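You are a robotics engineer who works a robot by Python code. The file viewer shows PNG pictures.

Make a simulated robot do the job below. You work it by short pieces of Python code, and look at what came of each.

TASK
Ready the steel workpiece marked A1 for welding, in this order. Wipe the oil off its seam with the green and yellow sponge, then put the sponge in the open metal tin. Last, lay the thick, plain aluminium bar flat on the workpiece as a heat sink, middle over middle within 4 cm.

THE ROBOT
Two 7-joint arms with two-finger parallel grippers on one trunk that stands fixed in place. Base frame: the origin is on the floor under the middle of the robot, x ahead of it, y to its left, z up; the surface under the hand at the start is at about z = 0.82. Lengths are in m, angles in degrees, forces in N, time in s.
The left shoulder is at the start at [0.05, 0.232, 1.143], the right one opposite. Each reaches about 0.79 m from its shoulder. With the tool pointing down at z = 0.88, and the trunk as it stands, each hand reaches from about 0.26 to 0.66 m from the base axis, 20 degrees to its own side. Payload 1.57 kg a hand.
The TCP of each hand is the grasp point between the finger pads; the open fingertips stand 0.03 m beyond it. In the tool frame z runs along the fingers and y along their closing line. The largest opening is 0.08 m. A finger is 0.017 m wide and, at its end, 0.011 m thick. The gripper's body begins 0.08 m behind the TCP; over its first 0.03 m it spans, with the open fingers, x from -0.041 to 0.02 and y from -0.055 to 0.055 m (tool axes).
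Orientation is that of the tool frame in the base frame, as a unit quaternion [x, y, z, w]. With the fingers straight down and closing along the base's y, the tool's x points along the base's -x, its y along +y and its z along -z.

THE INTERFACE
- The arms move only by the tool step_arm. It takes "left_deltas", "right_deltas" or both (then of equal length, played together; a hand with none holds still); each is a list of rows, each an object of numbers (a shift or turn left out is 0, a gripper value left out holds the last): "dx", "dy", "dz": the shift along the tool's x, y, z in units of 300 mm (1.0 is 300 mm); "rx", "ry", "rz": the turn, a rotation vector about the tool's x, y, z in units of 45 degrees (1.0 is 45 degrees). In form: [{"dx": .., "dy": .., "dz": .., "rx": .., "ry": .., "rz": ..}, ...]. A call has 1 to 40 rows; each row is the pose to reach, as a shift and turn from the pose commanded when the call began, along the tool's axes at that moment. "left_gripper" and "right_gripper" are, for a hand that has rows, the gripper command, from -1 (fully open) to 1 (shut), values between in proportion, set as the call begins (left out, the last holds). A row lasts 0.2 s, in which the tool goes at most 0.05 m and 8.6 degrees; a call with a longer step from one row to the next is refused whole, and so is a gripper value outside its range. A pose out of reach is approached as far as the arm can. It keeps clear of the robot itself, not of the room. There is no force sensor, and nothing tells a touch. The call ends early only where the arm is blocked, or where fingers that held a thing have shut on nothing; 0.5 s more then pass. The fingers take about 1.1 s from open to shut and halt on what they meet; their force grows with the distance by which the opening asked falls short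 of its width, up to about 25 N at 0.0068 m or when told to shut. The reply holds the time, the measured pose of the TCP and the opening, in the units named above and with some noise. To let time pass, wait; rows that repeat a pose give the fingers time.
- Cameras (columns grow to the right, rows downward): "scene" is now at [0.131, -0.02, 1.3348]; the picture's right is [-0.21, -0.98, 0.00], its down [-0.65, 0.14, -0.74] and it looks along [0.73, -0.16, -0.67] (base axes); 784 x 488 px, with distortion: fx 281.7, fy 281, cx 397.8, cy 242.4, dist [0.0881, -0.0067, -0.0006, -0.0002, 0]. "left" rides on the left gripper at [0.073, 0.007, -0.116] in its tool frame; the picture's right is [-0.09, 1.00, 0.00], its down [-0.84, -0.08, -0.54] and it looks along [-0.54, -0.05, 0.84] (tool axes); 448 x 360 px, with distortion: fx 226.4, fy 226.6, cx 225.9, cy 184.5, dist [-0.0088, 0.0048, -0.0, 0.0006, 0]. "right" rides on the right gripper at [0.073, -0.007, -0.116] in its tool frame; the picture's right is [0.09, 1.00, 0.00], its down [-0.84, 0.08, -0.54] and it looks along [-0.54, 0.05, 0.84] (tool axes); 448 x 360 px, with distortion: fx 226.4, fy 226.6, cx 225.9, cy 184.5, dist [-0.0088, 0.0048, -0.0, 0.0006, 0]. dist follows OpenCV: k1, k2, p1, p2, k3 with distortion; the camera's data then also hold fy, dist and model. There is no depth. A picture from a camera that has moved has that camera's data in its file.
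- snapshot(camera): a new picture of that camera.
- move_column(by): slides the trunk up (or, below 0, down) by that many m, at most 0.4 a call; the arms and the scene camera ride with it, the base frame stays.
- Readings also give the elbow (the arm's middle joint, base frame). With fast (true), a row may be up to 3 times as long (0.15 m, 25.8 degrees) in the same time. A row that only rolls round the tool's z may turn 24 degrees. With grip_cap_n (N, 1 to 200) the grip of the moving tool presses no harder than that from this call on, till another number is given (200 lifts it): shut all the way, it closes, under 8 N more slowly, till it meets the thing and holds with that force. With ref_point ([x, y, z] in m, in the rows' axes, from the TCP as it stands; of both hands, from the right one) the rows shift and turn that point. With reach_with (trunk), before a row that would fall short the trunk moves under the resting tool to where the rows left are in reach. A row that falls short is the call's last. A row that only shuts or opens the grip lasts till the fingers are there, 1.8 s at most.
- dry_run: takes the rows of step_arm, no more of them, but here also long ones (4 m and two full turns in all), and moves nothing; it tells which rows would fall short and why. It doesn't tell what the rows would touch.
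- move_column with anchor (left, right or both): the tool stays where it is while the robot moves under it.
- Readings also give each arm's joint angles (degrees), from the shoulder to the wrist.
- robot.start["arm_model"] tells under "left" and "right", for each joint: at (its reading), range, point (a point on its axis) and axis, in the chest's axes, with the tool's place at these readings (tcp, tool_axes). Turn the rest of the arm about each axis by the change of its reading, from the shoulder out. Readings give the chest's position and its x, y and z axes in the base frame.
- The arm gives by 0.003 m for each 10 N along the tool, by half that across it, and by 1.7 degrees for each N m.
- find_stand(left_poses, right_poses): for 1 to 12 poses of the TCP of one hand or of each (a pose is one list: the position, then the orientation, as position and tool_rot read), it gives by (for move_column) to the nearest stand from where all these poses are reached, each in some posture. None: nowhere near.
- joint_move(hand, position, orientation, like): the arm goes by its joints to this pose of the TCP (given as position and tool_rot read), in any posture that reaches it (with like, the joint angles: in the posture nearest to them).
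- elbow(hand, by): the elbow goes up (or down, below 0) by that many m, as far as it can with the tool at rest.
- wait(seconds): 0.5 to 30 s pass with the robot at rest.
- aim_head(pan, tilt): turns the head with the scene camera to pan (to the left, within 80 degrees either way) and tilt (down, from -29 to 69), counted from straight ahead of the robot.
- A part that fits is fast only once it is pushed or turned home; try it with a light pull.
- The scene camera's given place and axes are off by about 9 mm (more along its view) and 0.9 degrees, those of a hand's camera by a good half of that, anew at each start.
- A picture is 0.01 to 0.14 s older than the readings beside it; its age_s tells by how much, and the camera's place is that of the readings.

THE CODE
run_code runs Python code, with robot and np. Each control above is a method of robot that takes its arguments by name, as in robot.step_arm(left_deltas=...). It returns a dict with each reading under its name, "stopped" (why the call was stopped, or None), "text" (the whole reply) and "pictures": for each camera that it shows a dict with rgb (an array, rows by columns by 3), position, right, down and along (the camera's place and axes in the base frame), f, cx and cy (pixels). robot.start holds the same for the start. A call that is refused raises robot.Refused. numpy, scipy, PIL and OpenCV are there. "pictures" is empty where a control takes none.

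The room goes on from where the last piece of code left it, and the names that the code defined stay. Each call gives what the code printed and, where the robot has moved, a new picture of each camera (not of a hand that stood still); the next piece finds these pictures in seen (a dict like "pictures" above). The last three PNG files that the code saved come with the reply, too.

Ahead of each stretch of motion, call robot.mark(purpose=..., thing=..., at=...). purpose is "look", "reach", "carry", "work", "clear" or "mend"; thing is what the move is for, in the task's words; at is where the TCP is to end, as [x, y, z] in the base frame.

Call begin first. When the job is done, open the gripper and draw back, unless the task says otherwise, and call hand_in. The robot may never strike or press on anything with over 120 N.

Request:
begin()

```text
The code runs in /workdir/runs/start0.
clock: 0.0
left_position: [0.4582, 0.0492, 1.1587]
left_tool_rot: [0.0, 1.0, 0.0, 0.0]
left_width: 0.0803
left_joint angles: [110.6, 11.3, -76.0, 68.8, -76.4, 113.5, -117.2]
left_elbow: [0.3218, 0.271, 1.2502]
right_position: [0.3883, -0.2729, 1.1696]
right_tool_rot: [0.001, 1.0, 0.0, 0.0]
right_width: 0.08
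right_joint angles: [124.0, 53.1, -88.5, 96.8, -64.5, 115.2, -130.1]
right_elbow: [0.2104, -0.4568, 1.2495]
trunk travel left (down, up): [-0.311, 0.131]
chest position: [0.0005, 0.0006, 1.1415]
chest axes: [[1.0, 0.0, 0.0], [0.0, 1.0, 0.0], [0.0, 0.0, 1.0]]
head pan, tilt: [-12.4, 42.0]
at 0 s; pictures: scene, right, left
```

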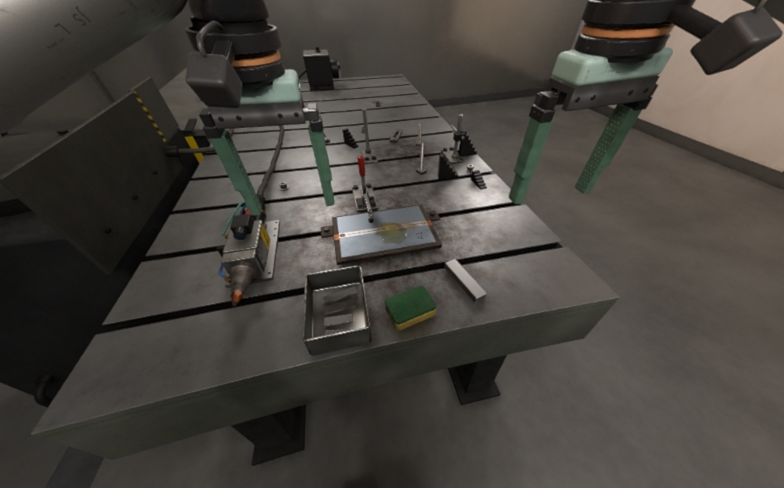

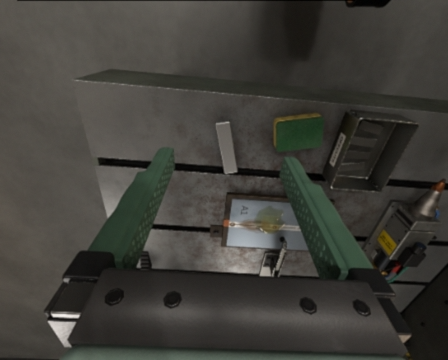

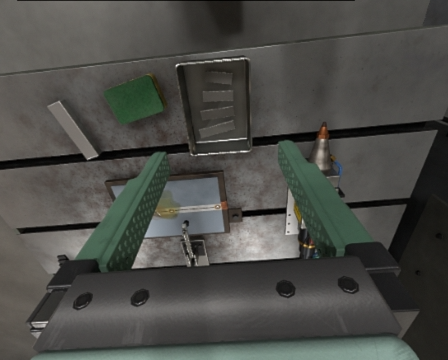

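```python
import cv2, json
from PIL import Image
S=robot.start
print(S.keys())
P=S['pictures']
for k,p in P.items():
    print(k,{a:(b if a!='rgb' else b.shape) for a,b in p.items()})
print(S['arm_model'])
def crop(p,x0,y0,x1,y1,s,name):
    im=p['rgb'][y0:y1,x0:x1].astype(np.uint8)
    im=cv2.resize(im,None,fx=s,fy=s,interpolation=cv2.INTER_CUBIC)
    Image.fromarray(im).save(name)
crop(P['scene'],290,180,510,360,5,'a.png')
crop(P['scene'],270,40,520,220,5,'b.png')
crop(P['right'],190,90,430,290,5,'c.png')
```

```text
dict_keys(['stopped', 'text', 'clock', 'left_position', 'left_tool_rot', 'left_width', 'left_joint angles', 'left_elbow', 'right_position', 'right_tool_rot', 'right_width', 'right_joint angles', 'right_elbow', 'trunk travel left (down, up)', 'chest position', 'chest axes', 'head pan, tilt', 'pictures', 'arm_model'])
scene {'position': array([ 0.131 , -0.02  ,  1.3348]), 'right': array([-0.2147, -0.9767,  0.    ]), 'down': array([-0.6533,  0.1436, -0.7434]), 'along': array([ 0.7261, -0.1596, -0.6689]), 'f': 281.7, 'cx': 397.8, 'cy': 242.4, 'fy': 281.0, 'dist': array([ 0.0881, -0.0067, -0.0006, -0.0002,  0.    ]), 'model': 'radial', 'age_s': 0.025, 'rgb': (488, 784, 3)}
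right {'position': array([ 0.3143, -0.2795,  1.2878]), 'right': array([-0.091 ,  0.9959,  0.    ]), 'down': array([0.837 , 0.0765, 0.5418]), 'along': array([ 0.5395,  0.0493, -0.8405]), 'f': 226.4, 'cx': 225.9, 'cy': 184.5, 'fy': 226.6, 'dist': array([-0.0088,  0.0048, -0.    ,  0.0006,  0.    ]), 'model': 'radial', 'age_s': 0.024, 'rgb': (360, 448, 3)}
left {'position': array([0.385 , 0.0573, 1.2743]), 'right': array([0.0936, 0.9957, 0.0018]), 'down': array([ 0.8356, -0.0796,  0.5436]), 'along': array([ 0.5412, -0.0493, -0.8394]), 'f': 226.4, 'cx': 225.9, 'cy': 184.5, 'fy': 226.6, 'dist': array([-0.0088,  0.0048, -0.    ,  0.0006,  0.    ]), 'model': 'radial', 'age_s': 0.03, 'rgb': (360, 448, 3)}
{'left': {'at': [110.62, 11.34, -76.02, 68.75, -76.4, 113.48, -117.22], 'range': [[-66.0, 170.0], [-23.0, 147.0], [-147.0, 147.0], [2.0, 144.0], [-164.0, 164.0], [-115.0, 115.0], [-172.0, 172.0]], 'point': [[0.05, 0.1677, 0.0], [0.05, 0.2321, 0.0], [0.1311, 0.2495, 0.0305], [0.3221, 0.271, 0.1076], [0.3768, 0.2071, 0.1482], [0.4581, 0.0491, 0.2254], [0.4581, 0.0491, 0.1704]], 'axis': [[0.0, -1.0, 0.0], [-0.3522, 0.0, 0.9359], [-0.9177, -0.1966, -0.3453], [0.3862, -0.2368, -0.8915], [-0.4197, 0.8156, -0.3985], [0.8892, 0.4575, -0.0001], [0.0001, 0.0002, 1.0]], 'slides': [False, False, False, False, False, False, False], 'tcp': [0.4581, 0.0491, 0.0154], 'tool_axes': [[-1.0, 0.0, 0.0001], [0.0, 1.0, -0.0002], [-0.0001, -0.0002, -1.0]]}, 'right': {'at': [124.01, 53.06, -88.5, 96.8, -64.5, 115.16, -130.12], 'range': [[-66.0, 170.0], [-23.0, 147.0], [-147.0, 147.0], [2.0, 144.0], [-164.0, 164.0], [-115.0, 115.0], [-172.0, 172.0]], 'point': [[0.05, -0.1677, 0.0], [0.05, -0.2321, 0.0], [0.094, -0.3027, 0.0297], [0.2096, -0.4555, 0.1084], [0.2744, -0.4069, 0.155], [0.3876, -0.273, 0.2374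], [0.3876, -0.2729, 0.1824]], 'axis': [[0.0, -1.0, 0.0], [0.5594, 0.0, -0.8289], [0.4981, -0.7993, 0.3362], [-0.5765, -0.0157, 0.8169], [0.5842, 0.6911, 0.4255], [-0.7638, 0.6454, 0.0003], [0.0, 0.0005, -1.0]], 'slides': [False, False, False, False, False, False, False], 'tcp': [0.3876, -0.2728, 0.0274], 'tool_axes': [[-1.0, 0.0015, 0.0], [0.0015, 1.0, 0.0005], [0.0, 0.0005, -1.0]]}}
at 0 s; pictures: a.png, b.png, c.png
```

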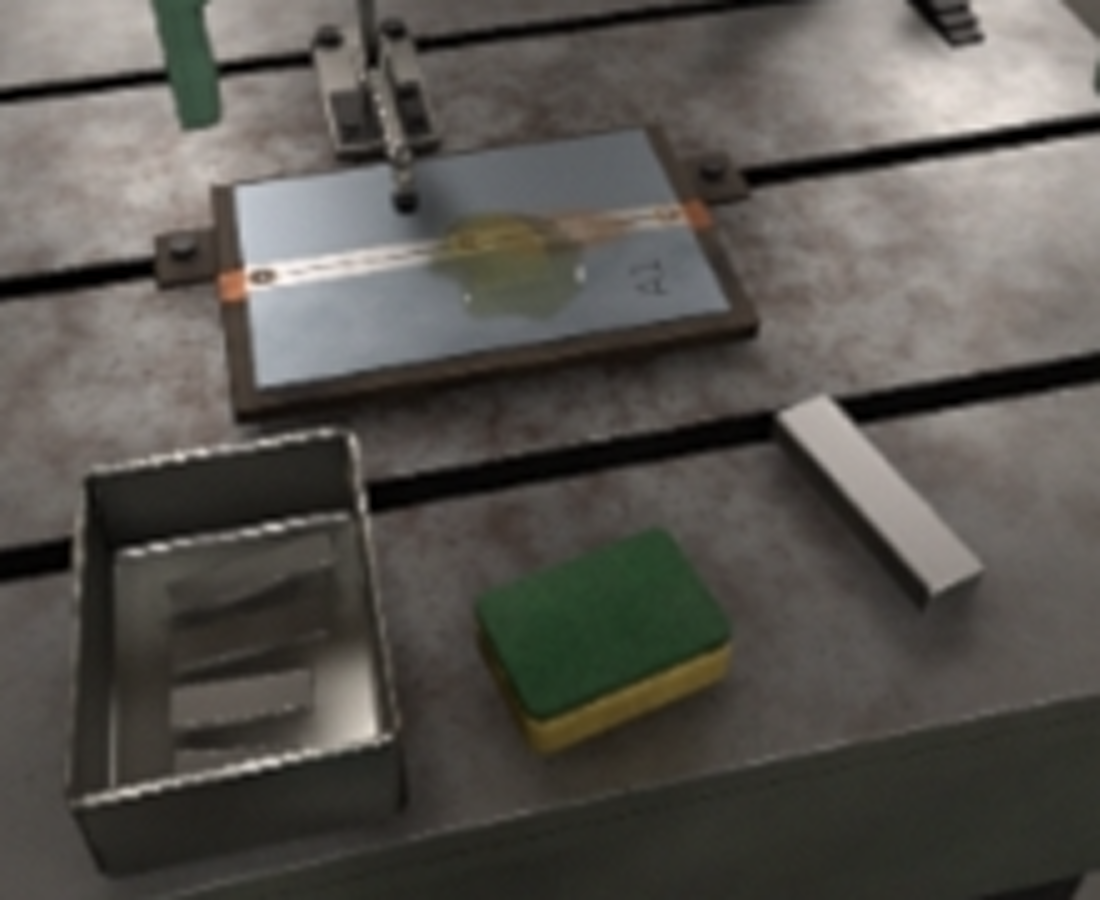

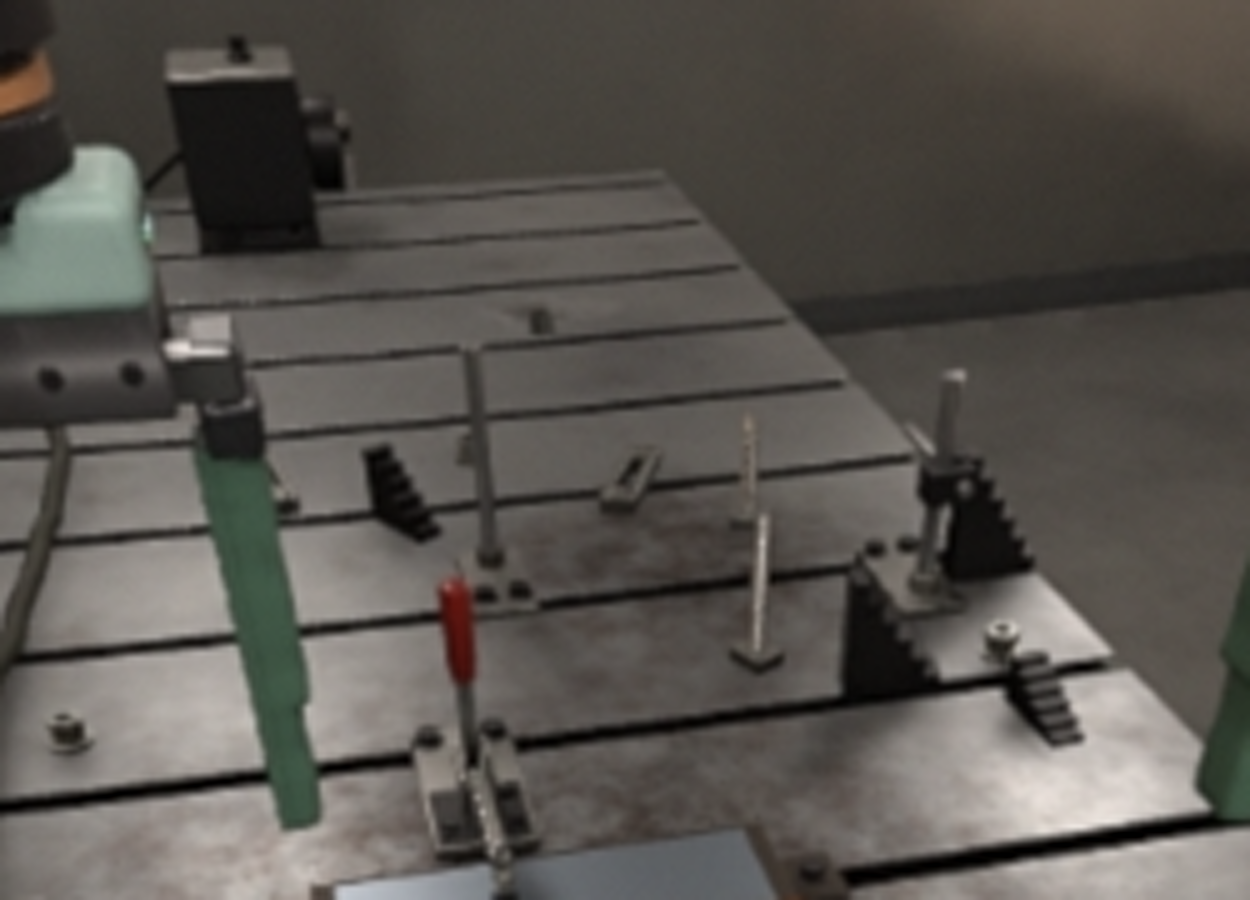

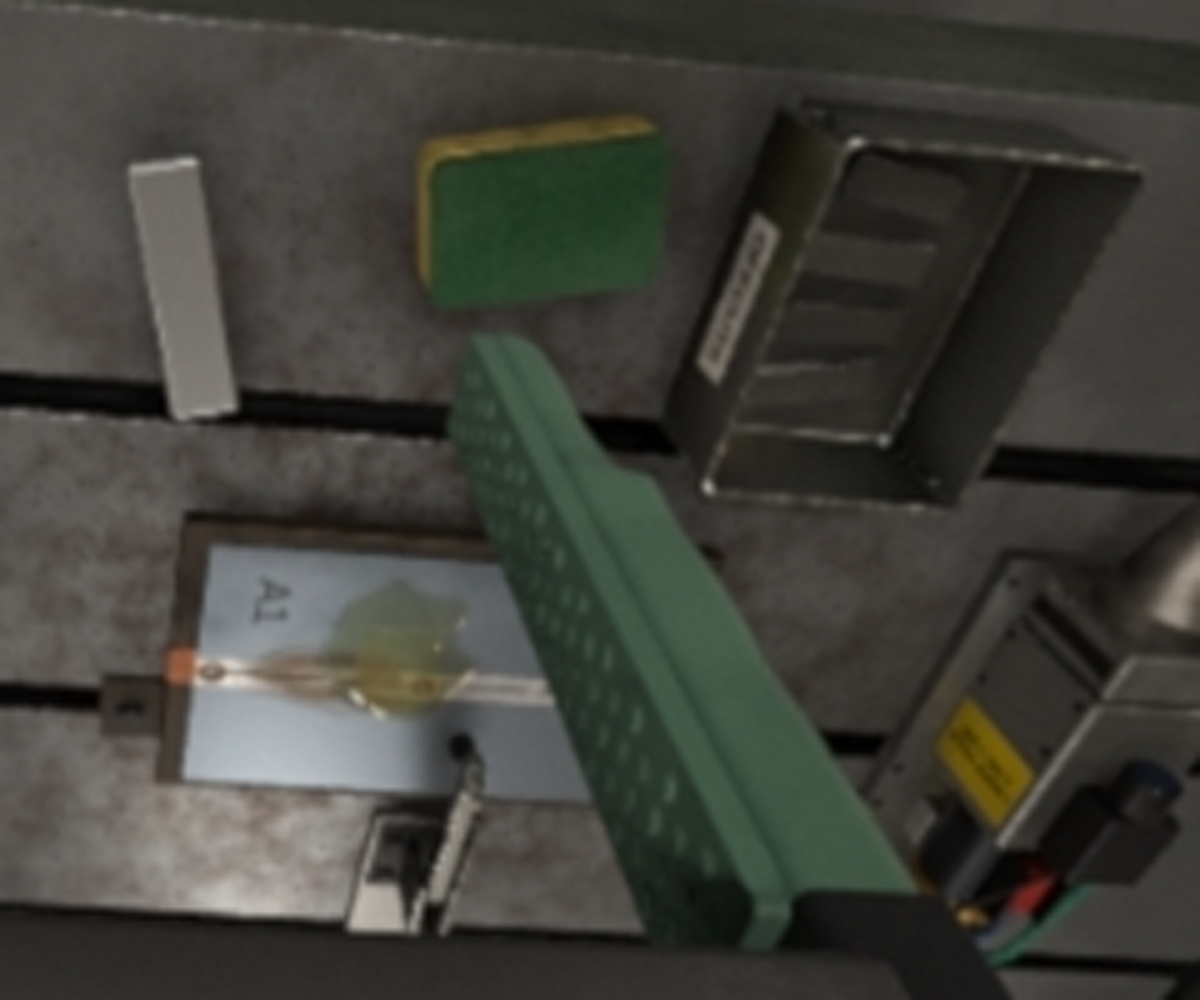

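```python
def snap(cam,n=6):
    ps=[robot.snapshot(camera=cam)['pictures'][cam] for i in range(n)]
    p=dict(ps[-1]); p['rgb']=np.mean([q['rgb'].astype(float) for q in ps],0)
    for k in ['position','right','down','along']:
        p[k]=np.mean([q[k] for q in ps],0)
    return p
P0={c:snap(c) for c in ['scene','left','right']}
def crop(p,x0,y0,x1,y1,s,name,gamma=1.0,grid=True,pts=None):
    im=np.clip(p['rgb'][y0:y1,x0:x1].astype(np.float32),0,255)
    im=255*(im/255)**gamma
    im=np.clip(cv2.resize(im,None,fx=s,fy=s,interpolation=cv2.INTER_CUBIC),0,255).astype(np.uint8).copy()
    if grid:
        for x in range((x0+9)//10*10,x1,10):
            X=int((x-x0+0.5)*s); cv2.line(im,(X,0),(X,8),(255,255,0),1)
            if x%20==0: cv2.putText(im,str(x),(X-12,20),0,0.4,(255,255,0),1)
        for y in range((y0+9)//10*10,y1,10):
            Y=int((y-y0+0.5)*s); cv2.line(im,(0,Y),(8,Y),(255,255,0),1)
            if y%20==0: cv2.putText(im,str(y),(10,Y+4),0,0.4,(255,255,0),1)
    if pts is not None:
        for u,v in pts:
            cv2.circle(im,(int(round((u-x0+0.5)*s-0.5)),int(round((v-y0+0.5)*s-0.5))),3,(255,0,255),1)
    Image.fromarray(im).save(name)
crop(P0['left'],30,40,270,280,5,'a.png',0.8)
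crop(P0['scene'],315,180,455,280,9,'b.png',0.8)
crop(P0['scene'],295,250,495,360,6,'c.png',0.8)
print({c:(P0[c]['position'],P0[c]['along']) for c in P0})
```

```text
{'scene': (array([ 0.131 , -0.02  ,  1.3348]), array([ 0.7261, -0.1596, -0.6689])), 'left': (array([0.385 , 0.0573, 1.2743]), array([ 0.5412, -0.0493, -0.8394])), 'right': (array([ 0.3143, -0.2795,  1.2878]), array([ 0.5395,  0.0493, -0.8405]))}
at 0 s; pictures: a.png, b.png, c.png
```

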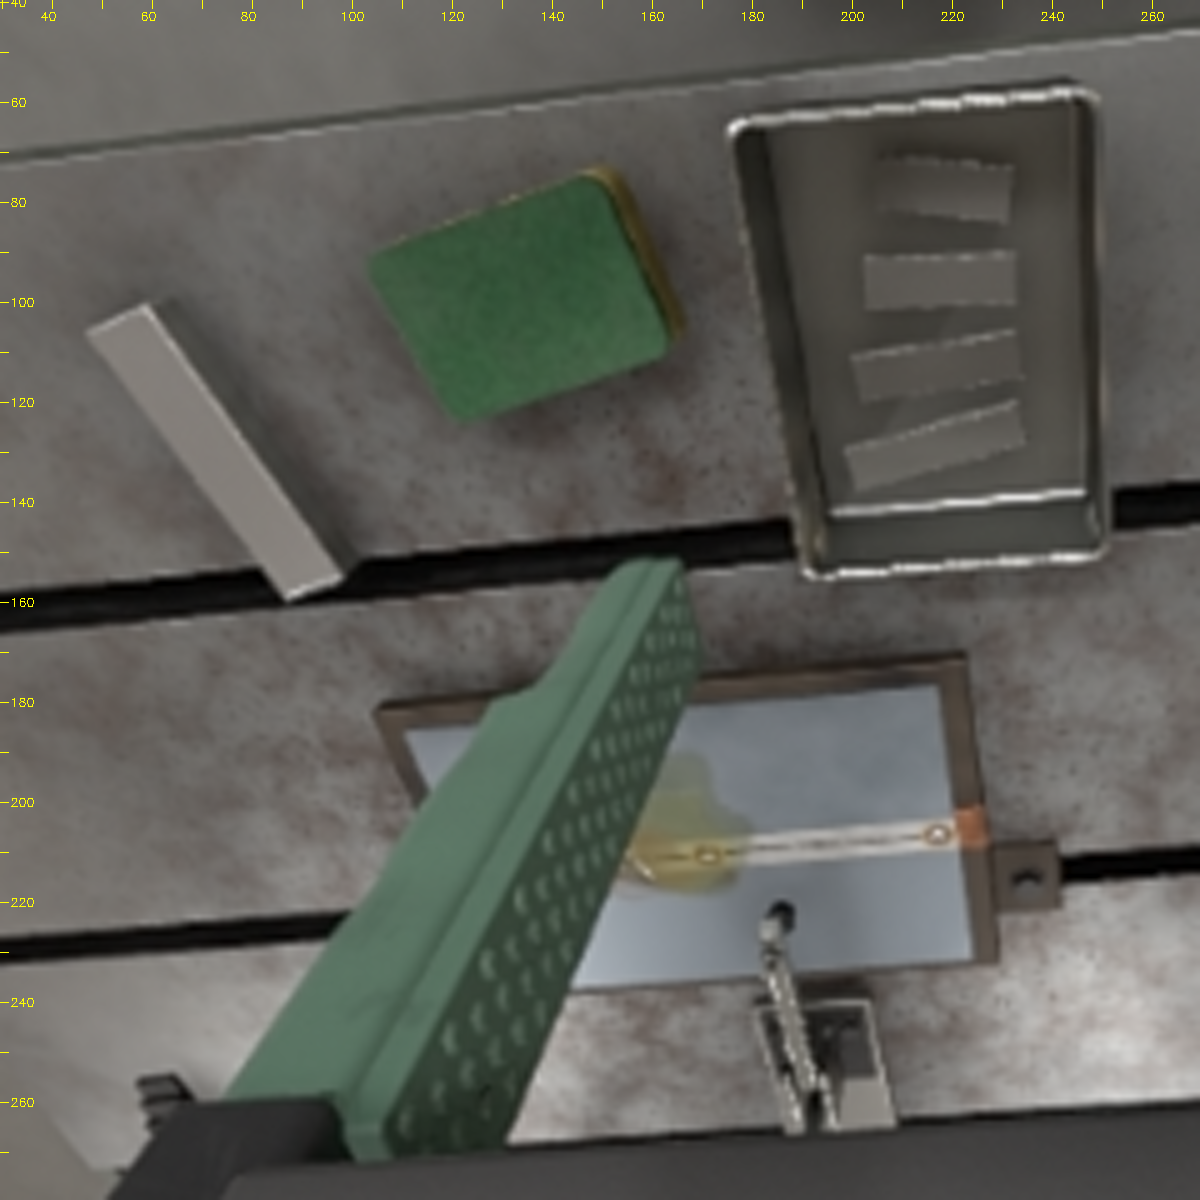

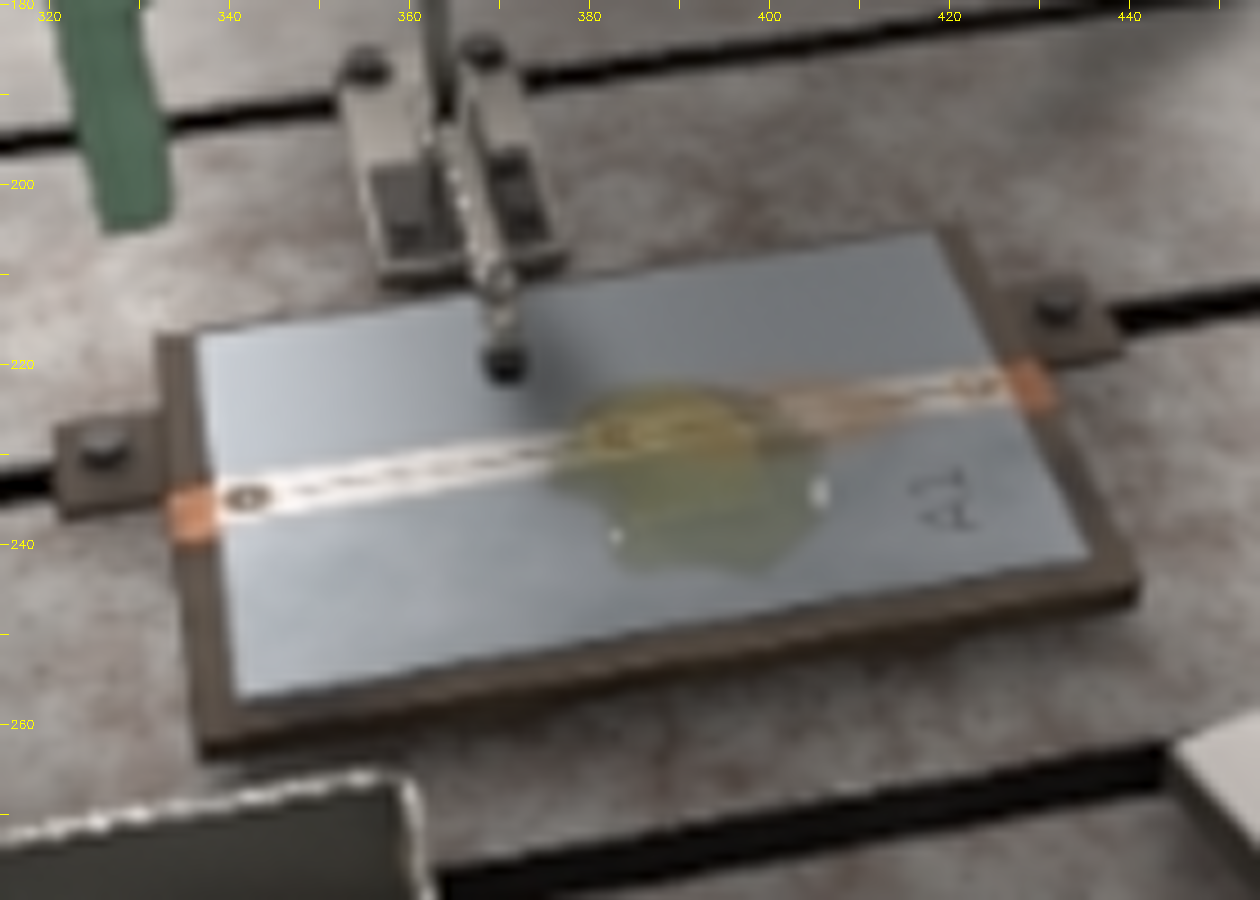

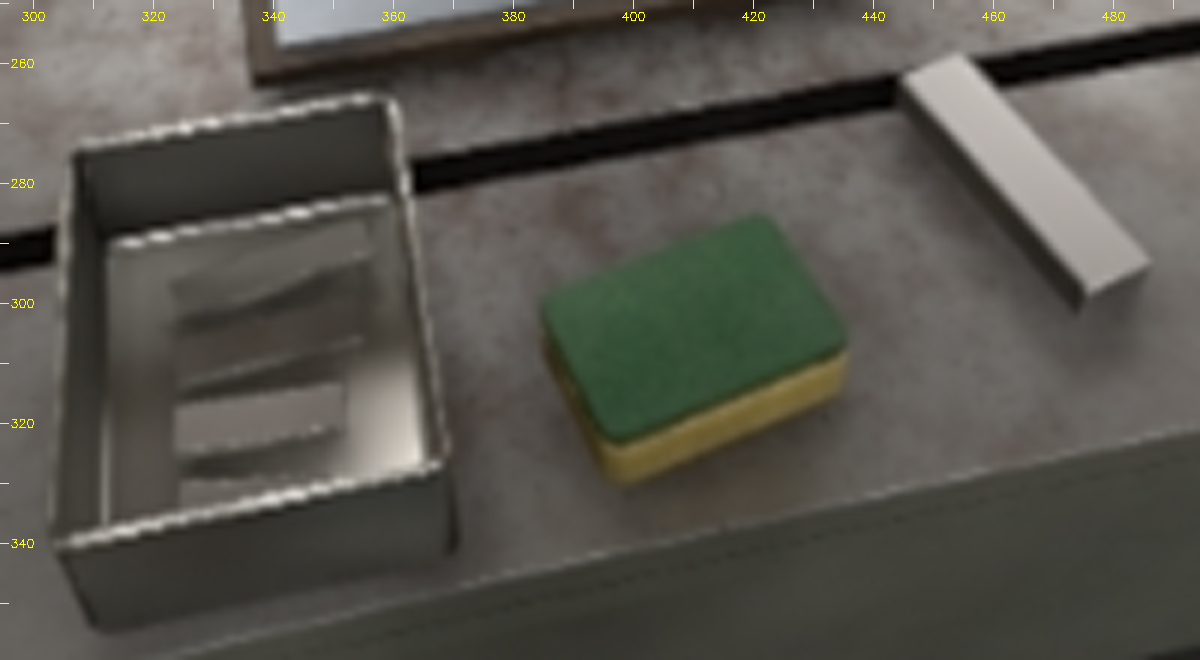

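```python
crop(P0['right'],200,180,320,290,10,'a.png',0.8)
crop(P0['right'],205,100,425,200,6,'b.png',0.8)
crop(P0['scene'],330,140,400,235,11,'c.png',0.8)
```

```text
at 0 s; pictures: a.png, b.png, c.png
```

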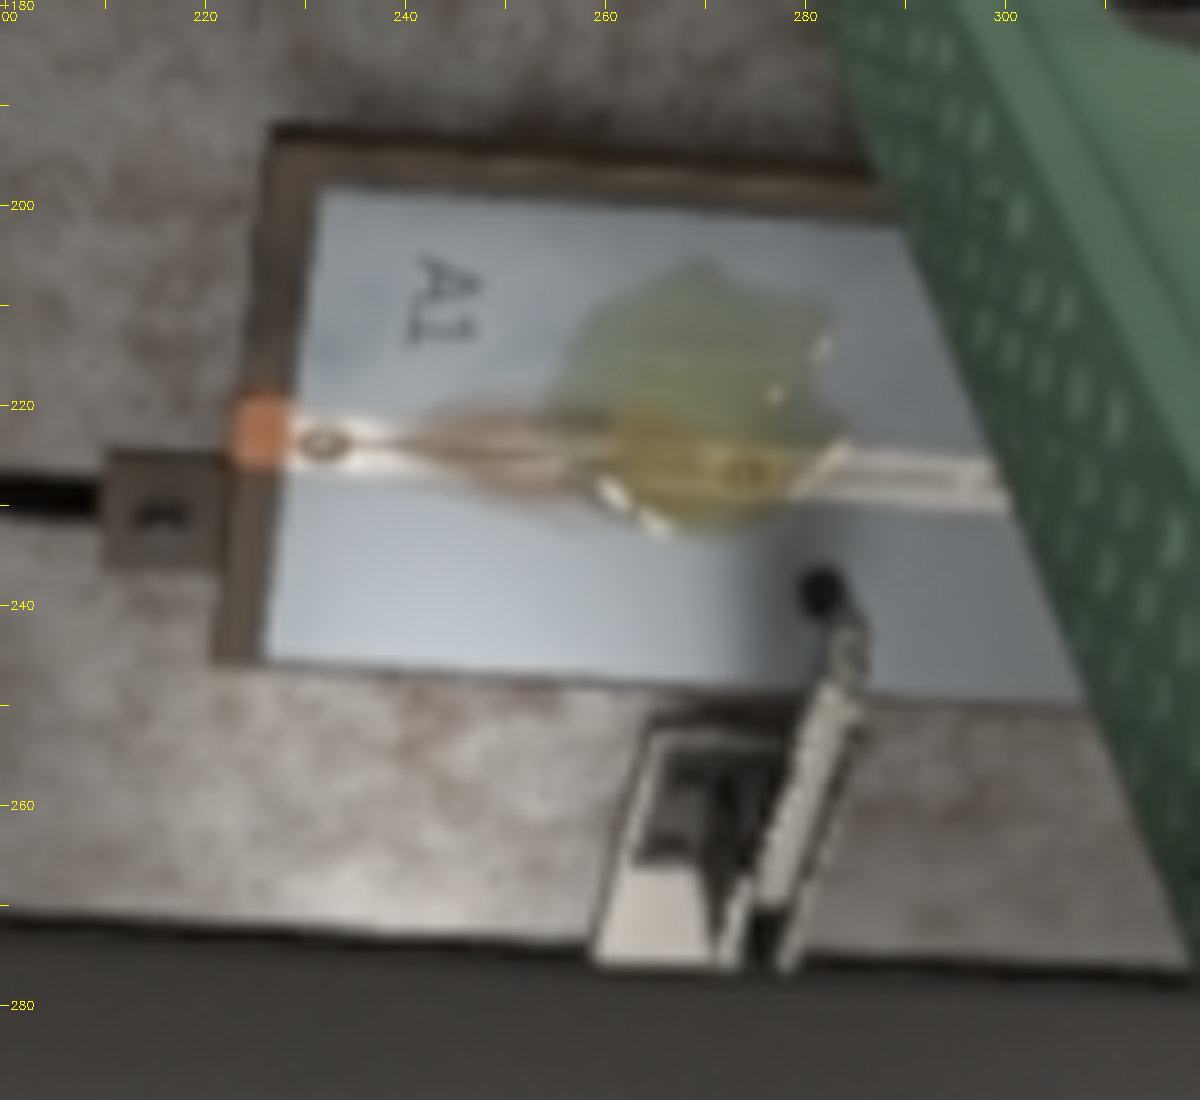

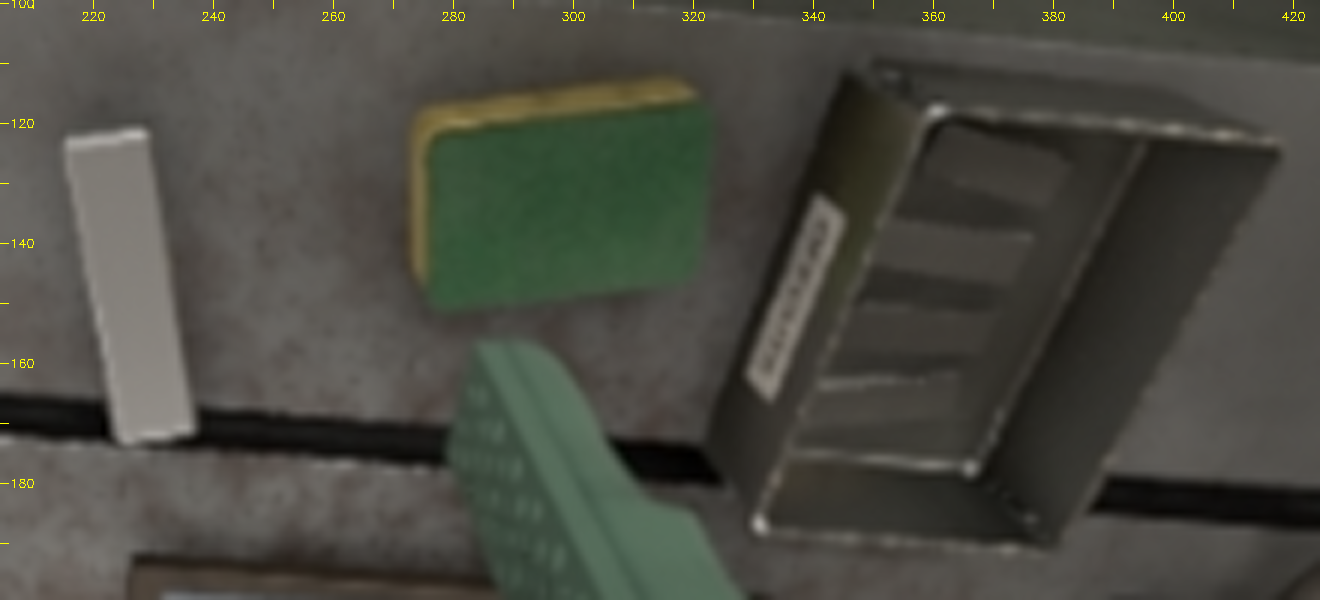

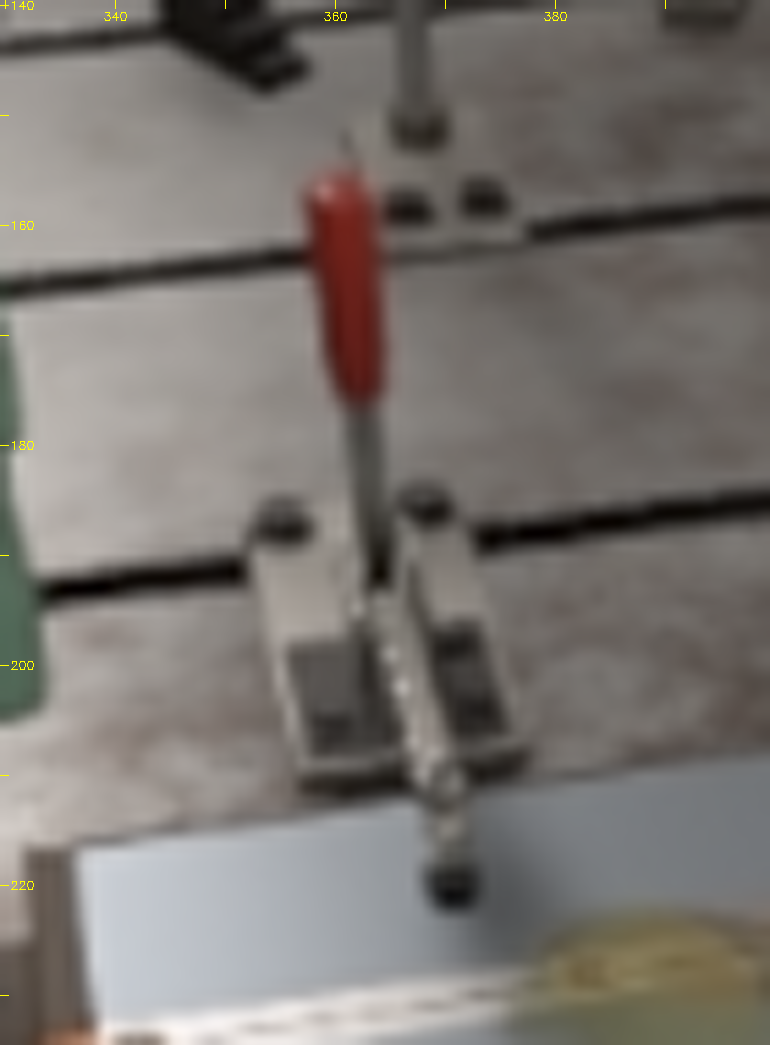

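```python
from scipy.spatial.transform import Rotation as Rot
from scipy.optimize import least_squares
def cam_R(p): 
    M=np.stack([p['right'],p['down'],p['along']],1)
    U,_,Vt=np.linalg.svd(M); return U@Vt
corr={'scene':np.zeros(6),'left':np.zeros(6),'right':np.zeros(6)}
def cam_pose(p,c):
    R=cam_R(p); return np.array(p['position'])+R@c[:3], R@Rot.from_rotvec(c[3:]).as_matrix()
def Kof(p): return np.array([[p['f'],0,p['cx']],[0,p['fy'],p['cy']],[0,0,1]])
def proj(p,X,c):
    o,R=cam_pose(p,c); Xc=(np.atleast_2d(X)-o)@R
    x=Xc[:,0]/Xc[:,2];y=Xc[:,1]/Xc[:,2];r2=x*x+y*y
    k1,k2,p1,p2,k3=p['dist']; d=1+k1*r2+k2*r2**2+k3*r2**3
    xd=x*d+2*p1*x*y+p2*(r2+2*x*x); yd=y*d+p1*(r2+2*y*y)+2*p2*x*y
    return np.stack([p['f']*xd+p['cx'],p['fy']*yd+p['cy']],1)
def ray(p,uv,c):
    o,R=cam_pose(p,c)
    n=cv2.undistortPoints(np.array(uv,float).reshape(1,1,2),Kof(p),np.array(p['dist'])).ravel()
    d=R@np.array([n[0],n[1],1]); return o,d/np.linalg.norm(d)
def onz(p,uv,z,c):
    o,d=ray(p,uv,c); return o+d*(z-o[2])/d[2]
def cc(x0,y0,s): return lambda X,Y:(x0+(X+0.5)/s-0.5,y0+(Y+0.5)/s-0.5)
sb=cc(315,180,9); sc=cc(295,250,6); la=cc(30,40,5); ra=cc(200,180,10); rb=cc(205,100,6)
views={'s0':(P0['scene'],'scene'),'l0':(P0['left'],'left'),'r0':(P0['right'],'right')}
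obs={
'pFL':{'s0':sb(197,337),'l0':la(973,960)},
'pFR':{'s0':sb(935,231),'r0':ra(265,660)},
'pNR':{'s0':sb(1090,554),'r0':ra(322,190),'l0':la(403,732)},
'pNL':{'s0':sb(238,698),'l0':la(937,685)},
'tL':{'s0':sb(249,497),'l0':la(937,834)},
'tM':{'s0':sb(620,436),'l0':la(707,855),'r0':ra(748,472)},
'tR':{'s0':sb(975,386),'r0':ra(323,443)},
'foot':{'s0':sb(506,362),'l0':la(781,917),'r0':ra(822,592)},
'boltL':{'s0':sb(104,447),'l0':la(1026,882)},
'boltR':{'s0':sb(1055,306),'r0':ra(162,517)},
'bFL':{'s0':sc(903,76),'l0':la(343,579),'r0':rb(197,433)},
'bFR':{'s0':sc(959,53),'l0':la(288,602),'r0':rb(117,445)},
'bNR':{'s0':sc(1151,262),'l0':la(87,333),'r0':rb(66,140)},
'bNL':{'s0':sc(1086,295),'l0':la(148,303),'r0':rb(147,131)},
'sFL':{'s0':sc(537,297),'l0':la(675,350),'r0':rb(695,280)},
'sFR':{'s0':sc(768,208),'l0':la(455,428),'r0':rb(428,313)},
'sNR':{'s0':sc(853,343),'l0':la(364,258),'r0':rb(428,135)},
'sNL':{'s0':sc(607,450),'l0':la(598,170),'r0':rb(714,98)},
'nFL':{'s0':sc(76,147),'l0':la(1108,555),'r0':rb(1055,550)},
'nFR':{'s0':sc(392,94),'l0':la(808,577),'r0':rb(757,527)},
'nNR':{'s0':sc(447,462),'l0':la(730,125),'r0':rb(932,108)},
'nNL':{'s0':sc(57,545),'l0':la(1098,92),'r0':rb(1283,142)},
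}
def bundle(obs,views,extra=None,verbose=True):
    names=list(obs); cams=['scene','left','right']
    x0=np.concatenate([np.zeros(18)]+[onz(views[list(obs[n])[0]][0],list(obs[n].values())[0],0.84,np.zeros(6)) for n in names])
    def f(x):
        C={c:x[6*i:6*i+6] for i,c in enumerate(cams)}; X=dict(zip(names,x[18:].reshape(-1,3)))
        r=[]
        for n in names:
            for v,uv in obs[n].items():
                p,c=views[v]; r+=list((proj(p,X[n],C[c])[0]-uv)/0.4)
        for c in cams:
            k=1 if c=='scene' else 0.55
            r+=list(C[c][:3]/(k*np.array([0.005,0.005,0.008])))+list(C[c][3:]/(k*np.radians(0.55)))
        for g in [['pFL','pFR','pNR','pNL','tL','tM','tR'],['bFL','bFR','bNR','bNL'],['sFL','sFR','sNR','sNL'],['nFL','nFR','nNR','nNL']]:
            z=np.array([X[n][2] for n in g]); r+=list((z-z.mean())/0.0005)
        if extra: r+=extra(X,C)
        return np.array(r)
    s=least_squares(f,x0,x_scale=0.01)
    C={c:s.x[6*i:6*i+6] for i,c in enumerate(cams)}; X=dict(zip(names,s.x[18:].reshape(-1,3)))
    sd=np.sqrt(np.diag(np.linalg.inv(s.jac.T@s.jac)))[18:].reshape(-1,3)
    if verbose:
        print('rms',np.sqrt(np.mean(s.fun**2)))
        for c in cams: print(c,np.round(C[c][:3]*1000,1),np.round(np.degrees(C[c][3:]),2))
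        for i,n in enumerate(names): print(n,np.round(X[n],4),np.round(sd[i]*1000,1),[np.round(np.linalg.norm(proj(views[v][0],X[n],C[views[v][1]])[0]-uv),1).item() for v,uv in obs[n].items()])
    return C,X
corr,X=bundle(obs,views)
for k in 'pbsn':
    a,b,c,d=[X[k+q] for q in ['FL','FR','NR','NL']]
    ey=(a-b+d-c)/2; ex=(a-d+b-c)/2
    print(k,'ctr',np.round((a+b+c+d)/4,4),'lenx',np.linalg.norm(ex),'yawx',np.degrees(np.arctan2(ex[1],ex[0])),'leny',np.linalg.norm(ey),'yawy',np.degrees(np.arctan2(ey[1],ey[0]))-90)
```

```text
rms 0.5417691538150475
scene [-4.5 -4.5 -4.6] [-0.94  0.22  0.41]
left [-0.8 -1.7  4. ] [ 0.12  0.14 -0.26]
right [-0.4  0.3 -2.1] [-0.   -0.09  0.07]
pFL [0.8139 0.0146 0.8323] [7.7 3.3 6.9] [0.3, 0.2]
pFR [ 0.8168 -0.2352  0.8323] [7.6 3.5 6.9] [0.2, 0.2]
pNR [ 0.6474 -0.2353  0.8323] [5.3 3.2 6.9] [0.1, 0.2, 0.2]
pNL [0.6442 0.0144 0.8323] [5.3 3.  6.9] [0.2, 0.2]
tL [0.7288 0.0048 0.8323] [6.4 3.1 6.9] [0.1, 0.1]
tM [ 0.7318 -0.1102  0.8324] [6.3 2.8 6.9] [0.2, 0.3, 0.1]
tR [ 0.7321 -0.2258  0.8322] [6.5 3.3 6.9] [0.4, 0.3]
foot [ 0.7729 -0.0807  0.8354] [7.  2.9 7. ] [0.1, 0.1, 0.1]
boltL [0.7631 0.0462 0.8322] [9.  3.5 9. ] [0.1, 0.0]
boltR [ 0.7759 -0.2674  0.8218] [8.2 3.8 8.1] [0.7, 0.6]
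bFL [ 0.5692 -0.2319  0.8323] [4.3 3.  6.7] [0.5, 0.1, 0.6]
bFR [ 0.5777 -0.2606  0.832 ] [4.5 3.3 6.7] [0.3, 0.1, 0.2]
bNR [ 0.461  -0.2887  0.8321] [3.3 3.4 6.7] [0.2, 0.4, 0.6]
bNL [ 0.4536 -0.2608  0.832 ] [3.3 3.1 6.7] [0.4, 0.1, 0.4]
sFL [ 0.4857 -0.0651  0.8446] [3.4 2.4 6.3] [0.4, 0.3, 0.3]
sFR [ 0.5065 -0.1561  0.8445] [3.6 2.5 6.3] [0.1, 0.2, 0.3]
sNR [ 0.4438 -0.1682  0.8442] [3.1 2.5 6.3] [0.1, 0.1, 0.3]
sNL [ 0.4234 -0.0774  0.8441] [2.9 2.4 6.2] [0.6, 0.3, 0.4]
nFL [0.5679 0.0882 0.8737] [4.2 3.4 6. ] [0.8, 0.5, 0.3]
nFR [ 0.5673 -0.0261  0.8737] [4.1 2.6 6. ] [0.3, 0.1, 0.3]
nNR [ 0.4125 -0.0241  0.8736] [2.8 2.5 5.9] [0.1, 0.1, 0.2]
nNL [0.4134 0.09   0.8733] [2.9 3.3 6. ] [0.2, 0.3, 0.3]
p ctr [ 0.7306 -0.1104  0.8323] lenx 0.16953006117910333 yawx 0.06268454901741667 leny 0.24976492812512288 yawy 0.704977653434284
b ctr [ 0.5154 -0.2605  0.8321] lenx 0.11954860131028289 yawx 13.786211531769462 leny 0.029373051286134547 yawy 15.63576489862352
s ctr [ 0.4648 -0.1167  0.8443] lenx 0.06365497681171751 yawx 11.064224006279368 leny 0.09320322140054553 yawy 12.79835439540021
n ctr [0.4903 0.032  0.8736] lenx 0.15464678853188588 yawx -0.7026046374198195 leny 0.11420242062858223 yawy -0.3869431663021601
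at 0 s; pictures: none, as the robot has not moved
```

```python
def topdown(p,c,z,x0,x1,y0,y1,res=0.0003,gamma=0.8,grid=True):
    xs=np.arange(x1,x0,-res); ys=np.arange(y1,y0,-res)
    G=np.stack(list(np.meshgrid(xs,ys,indexing='ij'))+[np.full((len(xs),len(ys)),z)],-1)
    uv=proj(p,G.reshape(-1,3),c).reshape(len(xs),len(ys),2).astype(np.float32)
    im=cv2.remap(p['rgb'].astype(np.float32),uv[...,0],uv[...,1],cv2.INTER_CUBIC)
    im=(255*(np.clip(im,0,255)/255)**gamma).astype(np.uint8).copy()
    if grid:
        for x in np.arange(np.ceil(x0/0.02)*0.02,x1,0.02):
            Y=int((x1-x)/res); cv2.putText(im,'%.2f'%x,(2,Y+4),0,0.4,(255,255,0),1)
            for y in np.arange(np.ceil(y0/0.02)*0.02,y1,0.02):
                cv2.drawMarker(im,(int((y1-y)/res),Y),(0,255,255),cv2.MARKER_CROSS,5,1)
        for y in np.arange(np.ceil(y0/0.02)*0.02,y1,0.02):
            cv2.putText(im,'%.2f'%y,(int((y1-y)/res)-18,12),0,0.4,(255,255,0),1)
    return im
Image.fromarray(topdown(P0['scene'],corr['scene'],0.8323,0.62,0.88,-0.26,0.04)).save('a.png')
Image.fromarray(topdown(P0['right'],corr['right'],0.8323,0.62,0.88,-0.26,0.04)).save('b.png')
Image.fromarray(topdown(P0['left'],corr['left'],0.8323,0.62,0.88,-0.26,0.04)).save('c.png')
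def tri(lst):
    A=np.zeros((3,3));b=np.zeros(3)
    rs=[ray(views[v][0],uv,corr[views[v][1]]) for v,uv in lst.items()]
    for o,d in rs:
        M=np.eye(3)-np.outer(d,d);A+=M;b+=M@o
    x=np.linalg.solve(A,b)
    return np.round(x,4),[round(float(np.linalg.norm(np.cross(x-o,d)))*1000,1) for o,d in rs]
print('spindle top',tri({'s0':sb(497,275),'l0':la(770,955),'r0':ra(848,660)}))
print('base corner NR',tri({'s0':sb(1140,575),'l0':la(373,715),'r0':ra(270,143)}))
print('base corner NR bottom',tri({'s0':sb(1136,603),'l0':la(385,703),'r0':ra(272,122)}))
AM=S['arm_model']
def fk(hand,q,chest=np.array([0.0005,0.0006,1.1415]),allp=False):
    m=AM[hand]; R=np.eye(3); t=np.zeros(3); pts=[]
    for i in range(7):
        a=np.array(m['axis'][i]);a=a/np.linalg.norm(a);p=np.array(m['point'][i])
        pts.append(R@p+t+chest)
        Ri=Rot.from_rotvec(a*np.radians(q[i]-m['at'][i])).as_matrix()
        t=R@(p-Ri@p)+t; R=R@Ri
    pos=R@np.array(m['tcp'])+t+chest; Rt=R@np.array(m['tool_axes']).T
    return (pos,Rt,pts) if allp else (pos,Rt)
def toolR(head,tilt,camup=True):
    h=np.radians(head);t=np.radians(tilt)
    z=np.array([np.cos(h)*np.sin(t),np.sin(h)*np.sin(t),-np.cos(t)])
    x=np.array([np.cos(h)*np.cos(t),np.sin(h)*np.cos(t),np.sin(t)])*(1 if camup else -1)
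    return np.stack([x,np.cross(z,x),z],1)
def ik(hand,pos,R,q0,chest=np.array([0.0005,0.0006,1.1415]),w=1e-5):
    rg=np.array(AM[hand]['range']); q0=np.clip(q0,rg[:,0]+0.5,rg[:,1]-0.5)
    def f(q):
        p,Rt=fk(hand,q,chest)
        return np.concatenate([p-pos,0.2*Rot.from_matrix(Rt@R.T).as_rotvec(),w*(q-q0)])
    s=least_squares(f,q0,bounds=(rg[:,0],rg[:,1]),x_scale=50)
    return s.x,np.linalg.norm(s.fun[:6])
print(robot.snapshot(camera='scene')['text'])
```

```text
spindle top (array([ 0.7679, -0.0806,  0.8689]), [4.1, 1.0, 3.4])
base corner NR (array([ 0.6397, -0.2491,  0.8268]), [1.2, 0.1, 1.3])
base corner NR bottom (array([ 0.6403, -0.2488,  0.8156]), [0.5, 0.1, 0.6])
taken
at 0 s; pictures: a.png, b.png, c.png
```

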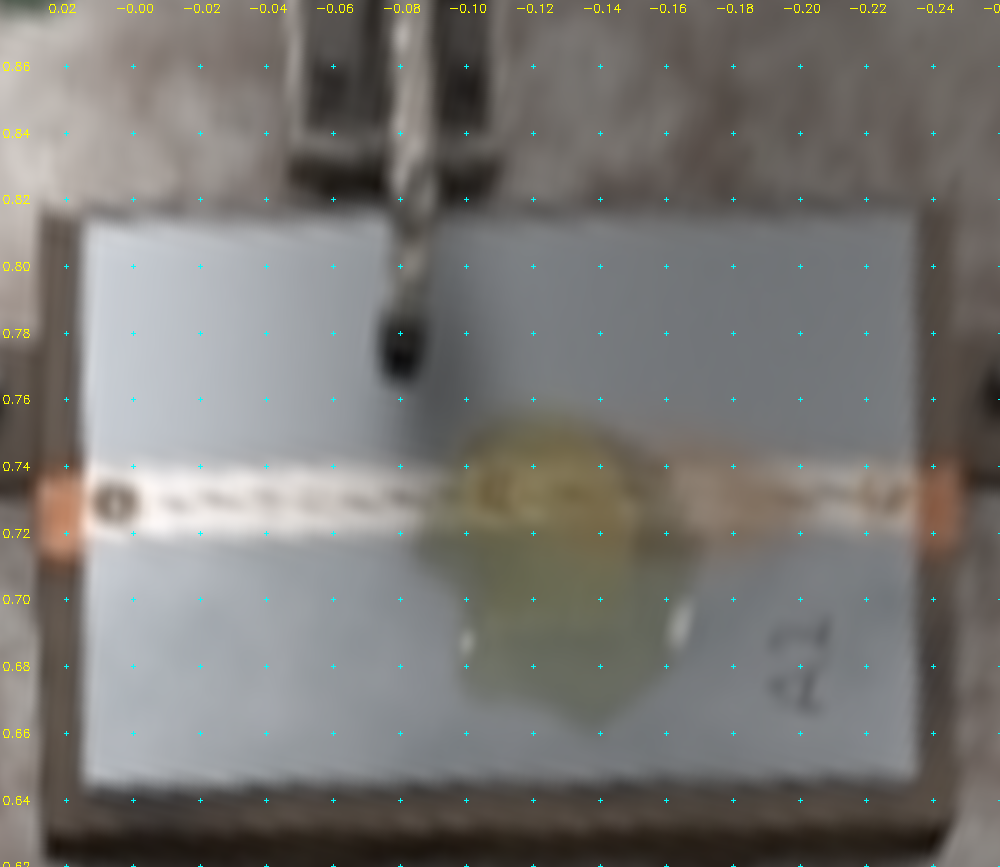

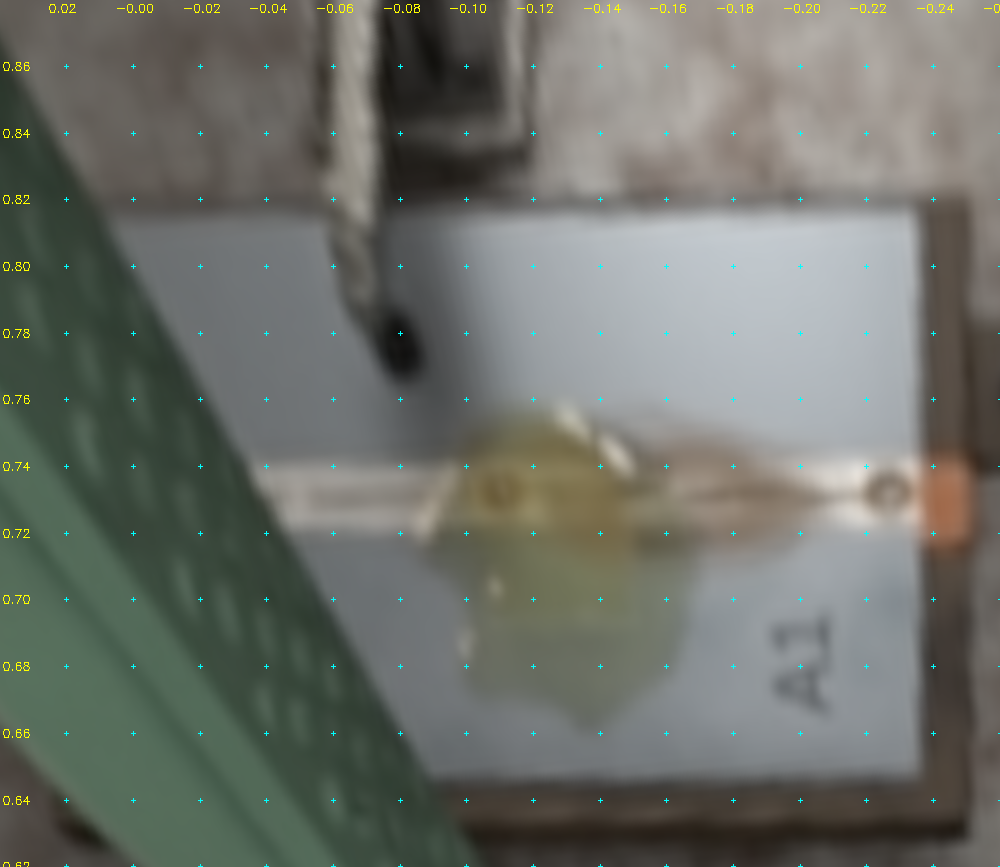

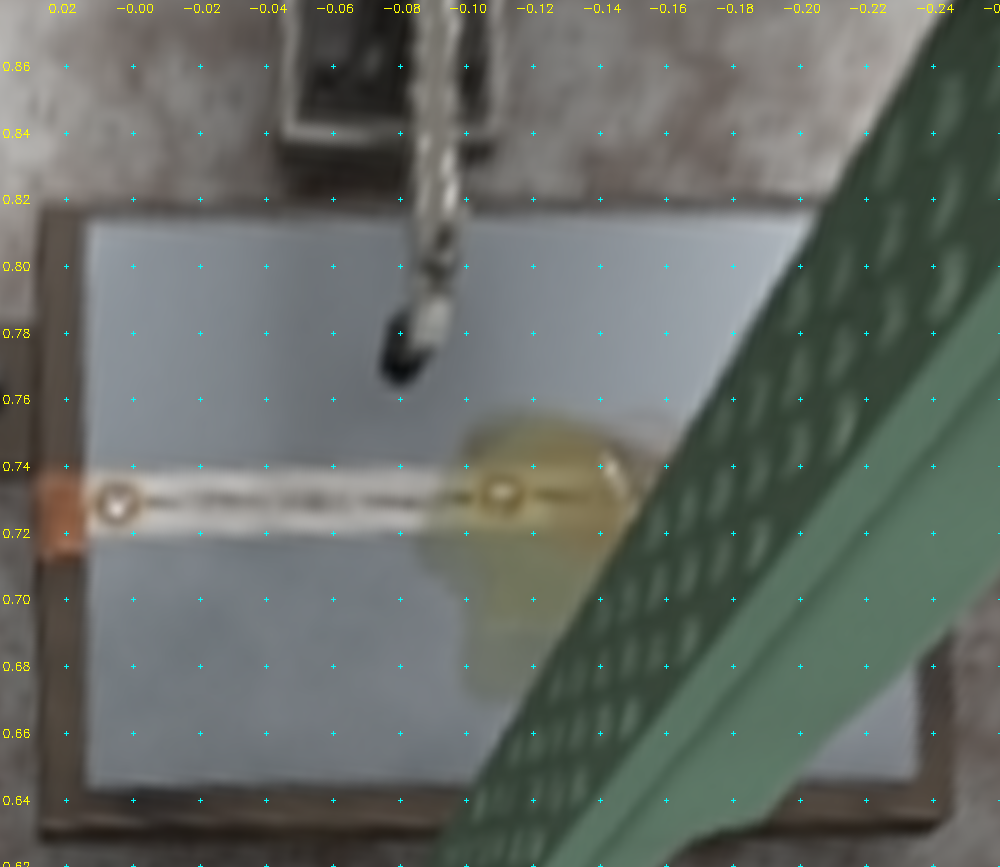

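```python
from scipy.spatial.transform import Slerp
cmd={'p':np.array(S['right_position'],float),'R':Rot.from_quat(S['right_tool_rot']).as_matrix()}
def rows_for(poses):
    out=[]
    for p,R in poses:
        d=cmd['R'].T@(np.array(p)-cmd['p'])/0.3
        r=np.degrees(Rot.from_matrix(cmd['R'].T@R).as_rotvec())/45
        out.append(dict(dx=float(d[0]),dy=float(d[1]),dz=float(d[2]),rx=float(r[0]),ry=float(r[1]),rz=float(r[2])))
    return out
T=40
plan=[([0.473,-0.155,0.93],toolR(102,T)),([0.467,-0.126,0.851],toolR(102,T)),([0.48,-0.126,0.92],toolR(95,T)),([0.60,-0.15,0.92],toolR(45,T)),
([0.69,-0.19,0.90],toolR(0,T)),([0.69,-0.19,0.866],toolR(0,T)),([0.69,-0.06,0.866],toolR(0,T)),([0.72,-0.13,0.866],toolR(0,T)),([0.72,-0.2,0.866],toolR(0,T)),
([0.65,-0.15,0.93],toolR(0,T)),([0.485,0.032,0.93],toolR(0,T)),([0.485,0.032,0.86],toolR(0,T)),([0.485,0.032,0.93],toolR(0,T)),
([0.49,-0.265,0.93],toolR(14,T)),([0.503,-0.264,0.847],toolR(14,T)),([0.52,-0.26,0.90],toolR(14,T)),([0.715,-0.12,0.90],toolR(0,T)),([0.715,-0.12,0.864],toolR(0,T))]
q=np.array(S['right_joint angles'])
for p,R in plan:
    q,e=ik('right',np.array(p),R,q); print(p,np.round(q),round(e,4),np.round(fk('right',q,allp=True)[2][3],2))
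r=robot.dry_run(right_deltas=rows_for(plan)); print(r['text'])
print(robot.snapshot(camera='scene').keys())
```

```text
[0.473, -0.155, 0.93] [  91.   48. -101.   84.  -49.   67.  -78.] 0.0 [ 0.26 -0.44  1.14]
[0.467, -0.126, 0.851] [  82.   43. -103.   82.  -51.   57.  -81.] 0.0 [ 0.28 -0.42  1.11]
[0.48, -0.126, 0.92] [  91.   46. -102.   88.  -51.   58.  -68.] 0.0 [ 0.27 -0.43  1.14]
[0.6, -0.15, 0.92] [ 100.   39. -118.   84.  -73.   30.   -9.] 0.0 [ 0.29 -0.4   1.18]
[0.69, -0.19, 0.9] [  98.   22. -123.   64. -106.   38.   59.] 0.0 [ 0.33 -0.33  1.17]
[0.69, -0.19, 0.866] [  94.   21. -124.   61. -109.   35.   61.] 0.0 [ 0.33 -0.32  1.15]
[0.69, -0.06, 0.866] [  90.    2. -122.   48. -107.   42.   66.] 0.0 [ 0.35 -0.22  1.13]
[0.72, -0.13, 0.866] [  88.    7. -119.   42. -101.   38.   51.] 0.0 [ 0.34 -0.25  1.12]
[0.72, -0.2, 0.866] [  89.   17. -119.   47. -100.   35.   46.] 0.0 [ 0.34 -0.3   1.13]
[0.65, -0.15, 0.93] [ 102.   24. -119.   78. -114.   48.   71.] 0.0 [ 0.32 -0.34  1.19]
[0.485, 0.032, 0.93] [ 104.    3. -114.  100. -121.   72.  108.] 0.0 [ 0.34 -0.23  1.21]
[0.485, 0.032, 0.86] [  96.    0. -120.   96. -130.   69.  113.] 0.0 [ 0.34 -0.22  1.16]
[0.485, 0.032, 0.93] [ 104.    3. -113.  100. -122.   73.  107.] 0.0 [ 0.34 -0.23  1.2 ]
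[0.49, -0.265, 0.93] [ 114.   67. -129.  121. -125.   43.   58.] 0.0 [ 0.18 -0.5   1.18]
[0.503, -0.264, 0.847] [  98.   61. -127.  113. -143.   36.   69.] 0.0 [ 0.21 -0.48  1.15]
[0.52, -0.26, 0.9] [ 106.   61. -127.  113. -129.   39.   60.] 0.0 [ 0.21 -0.48  1.18]
[0.715, -0.12, 0.9] [  90.   10. -112.   47. -107.   44.   52.] 0.0 [ 0.34 -0.26  1.13]
[0.715, -0.12, 0.864] [  86.    8. -113.   43. -108.   41.   53.] 0.0 [ 0.34 -0.25  1.11]
every row is in reach
dict_keys(['stopped', 'text', 'taken', 'pictures'])
at 0 s; pictures: scene
```

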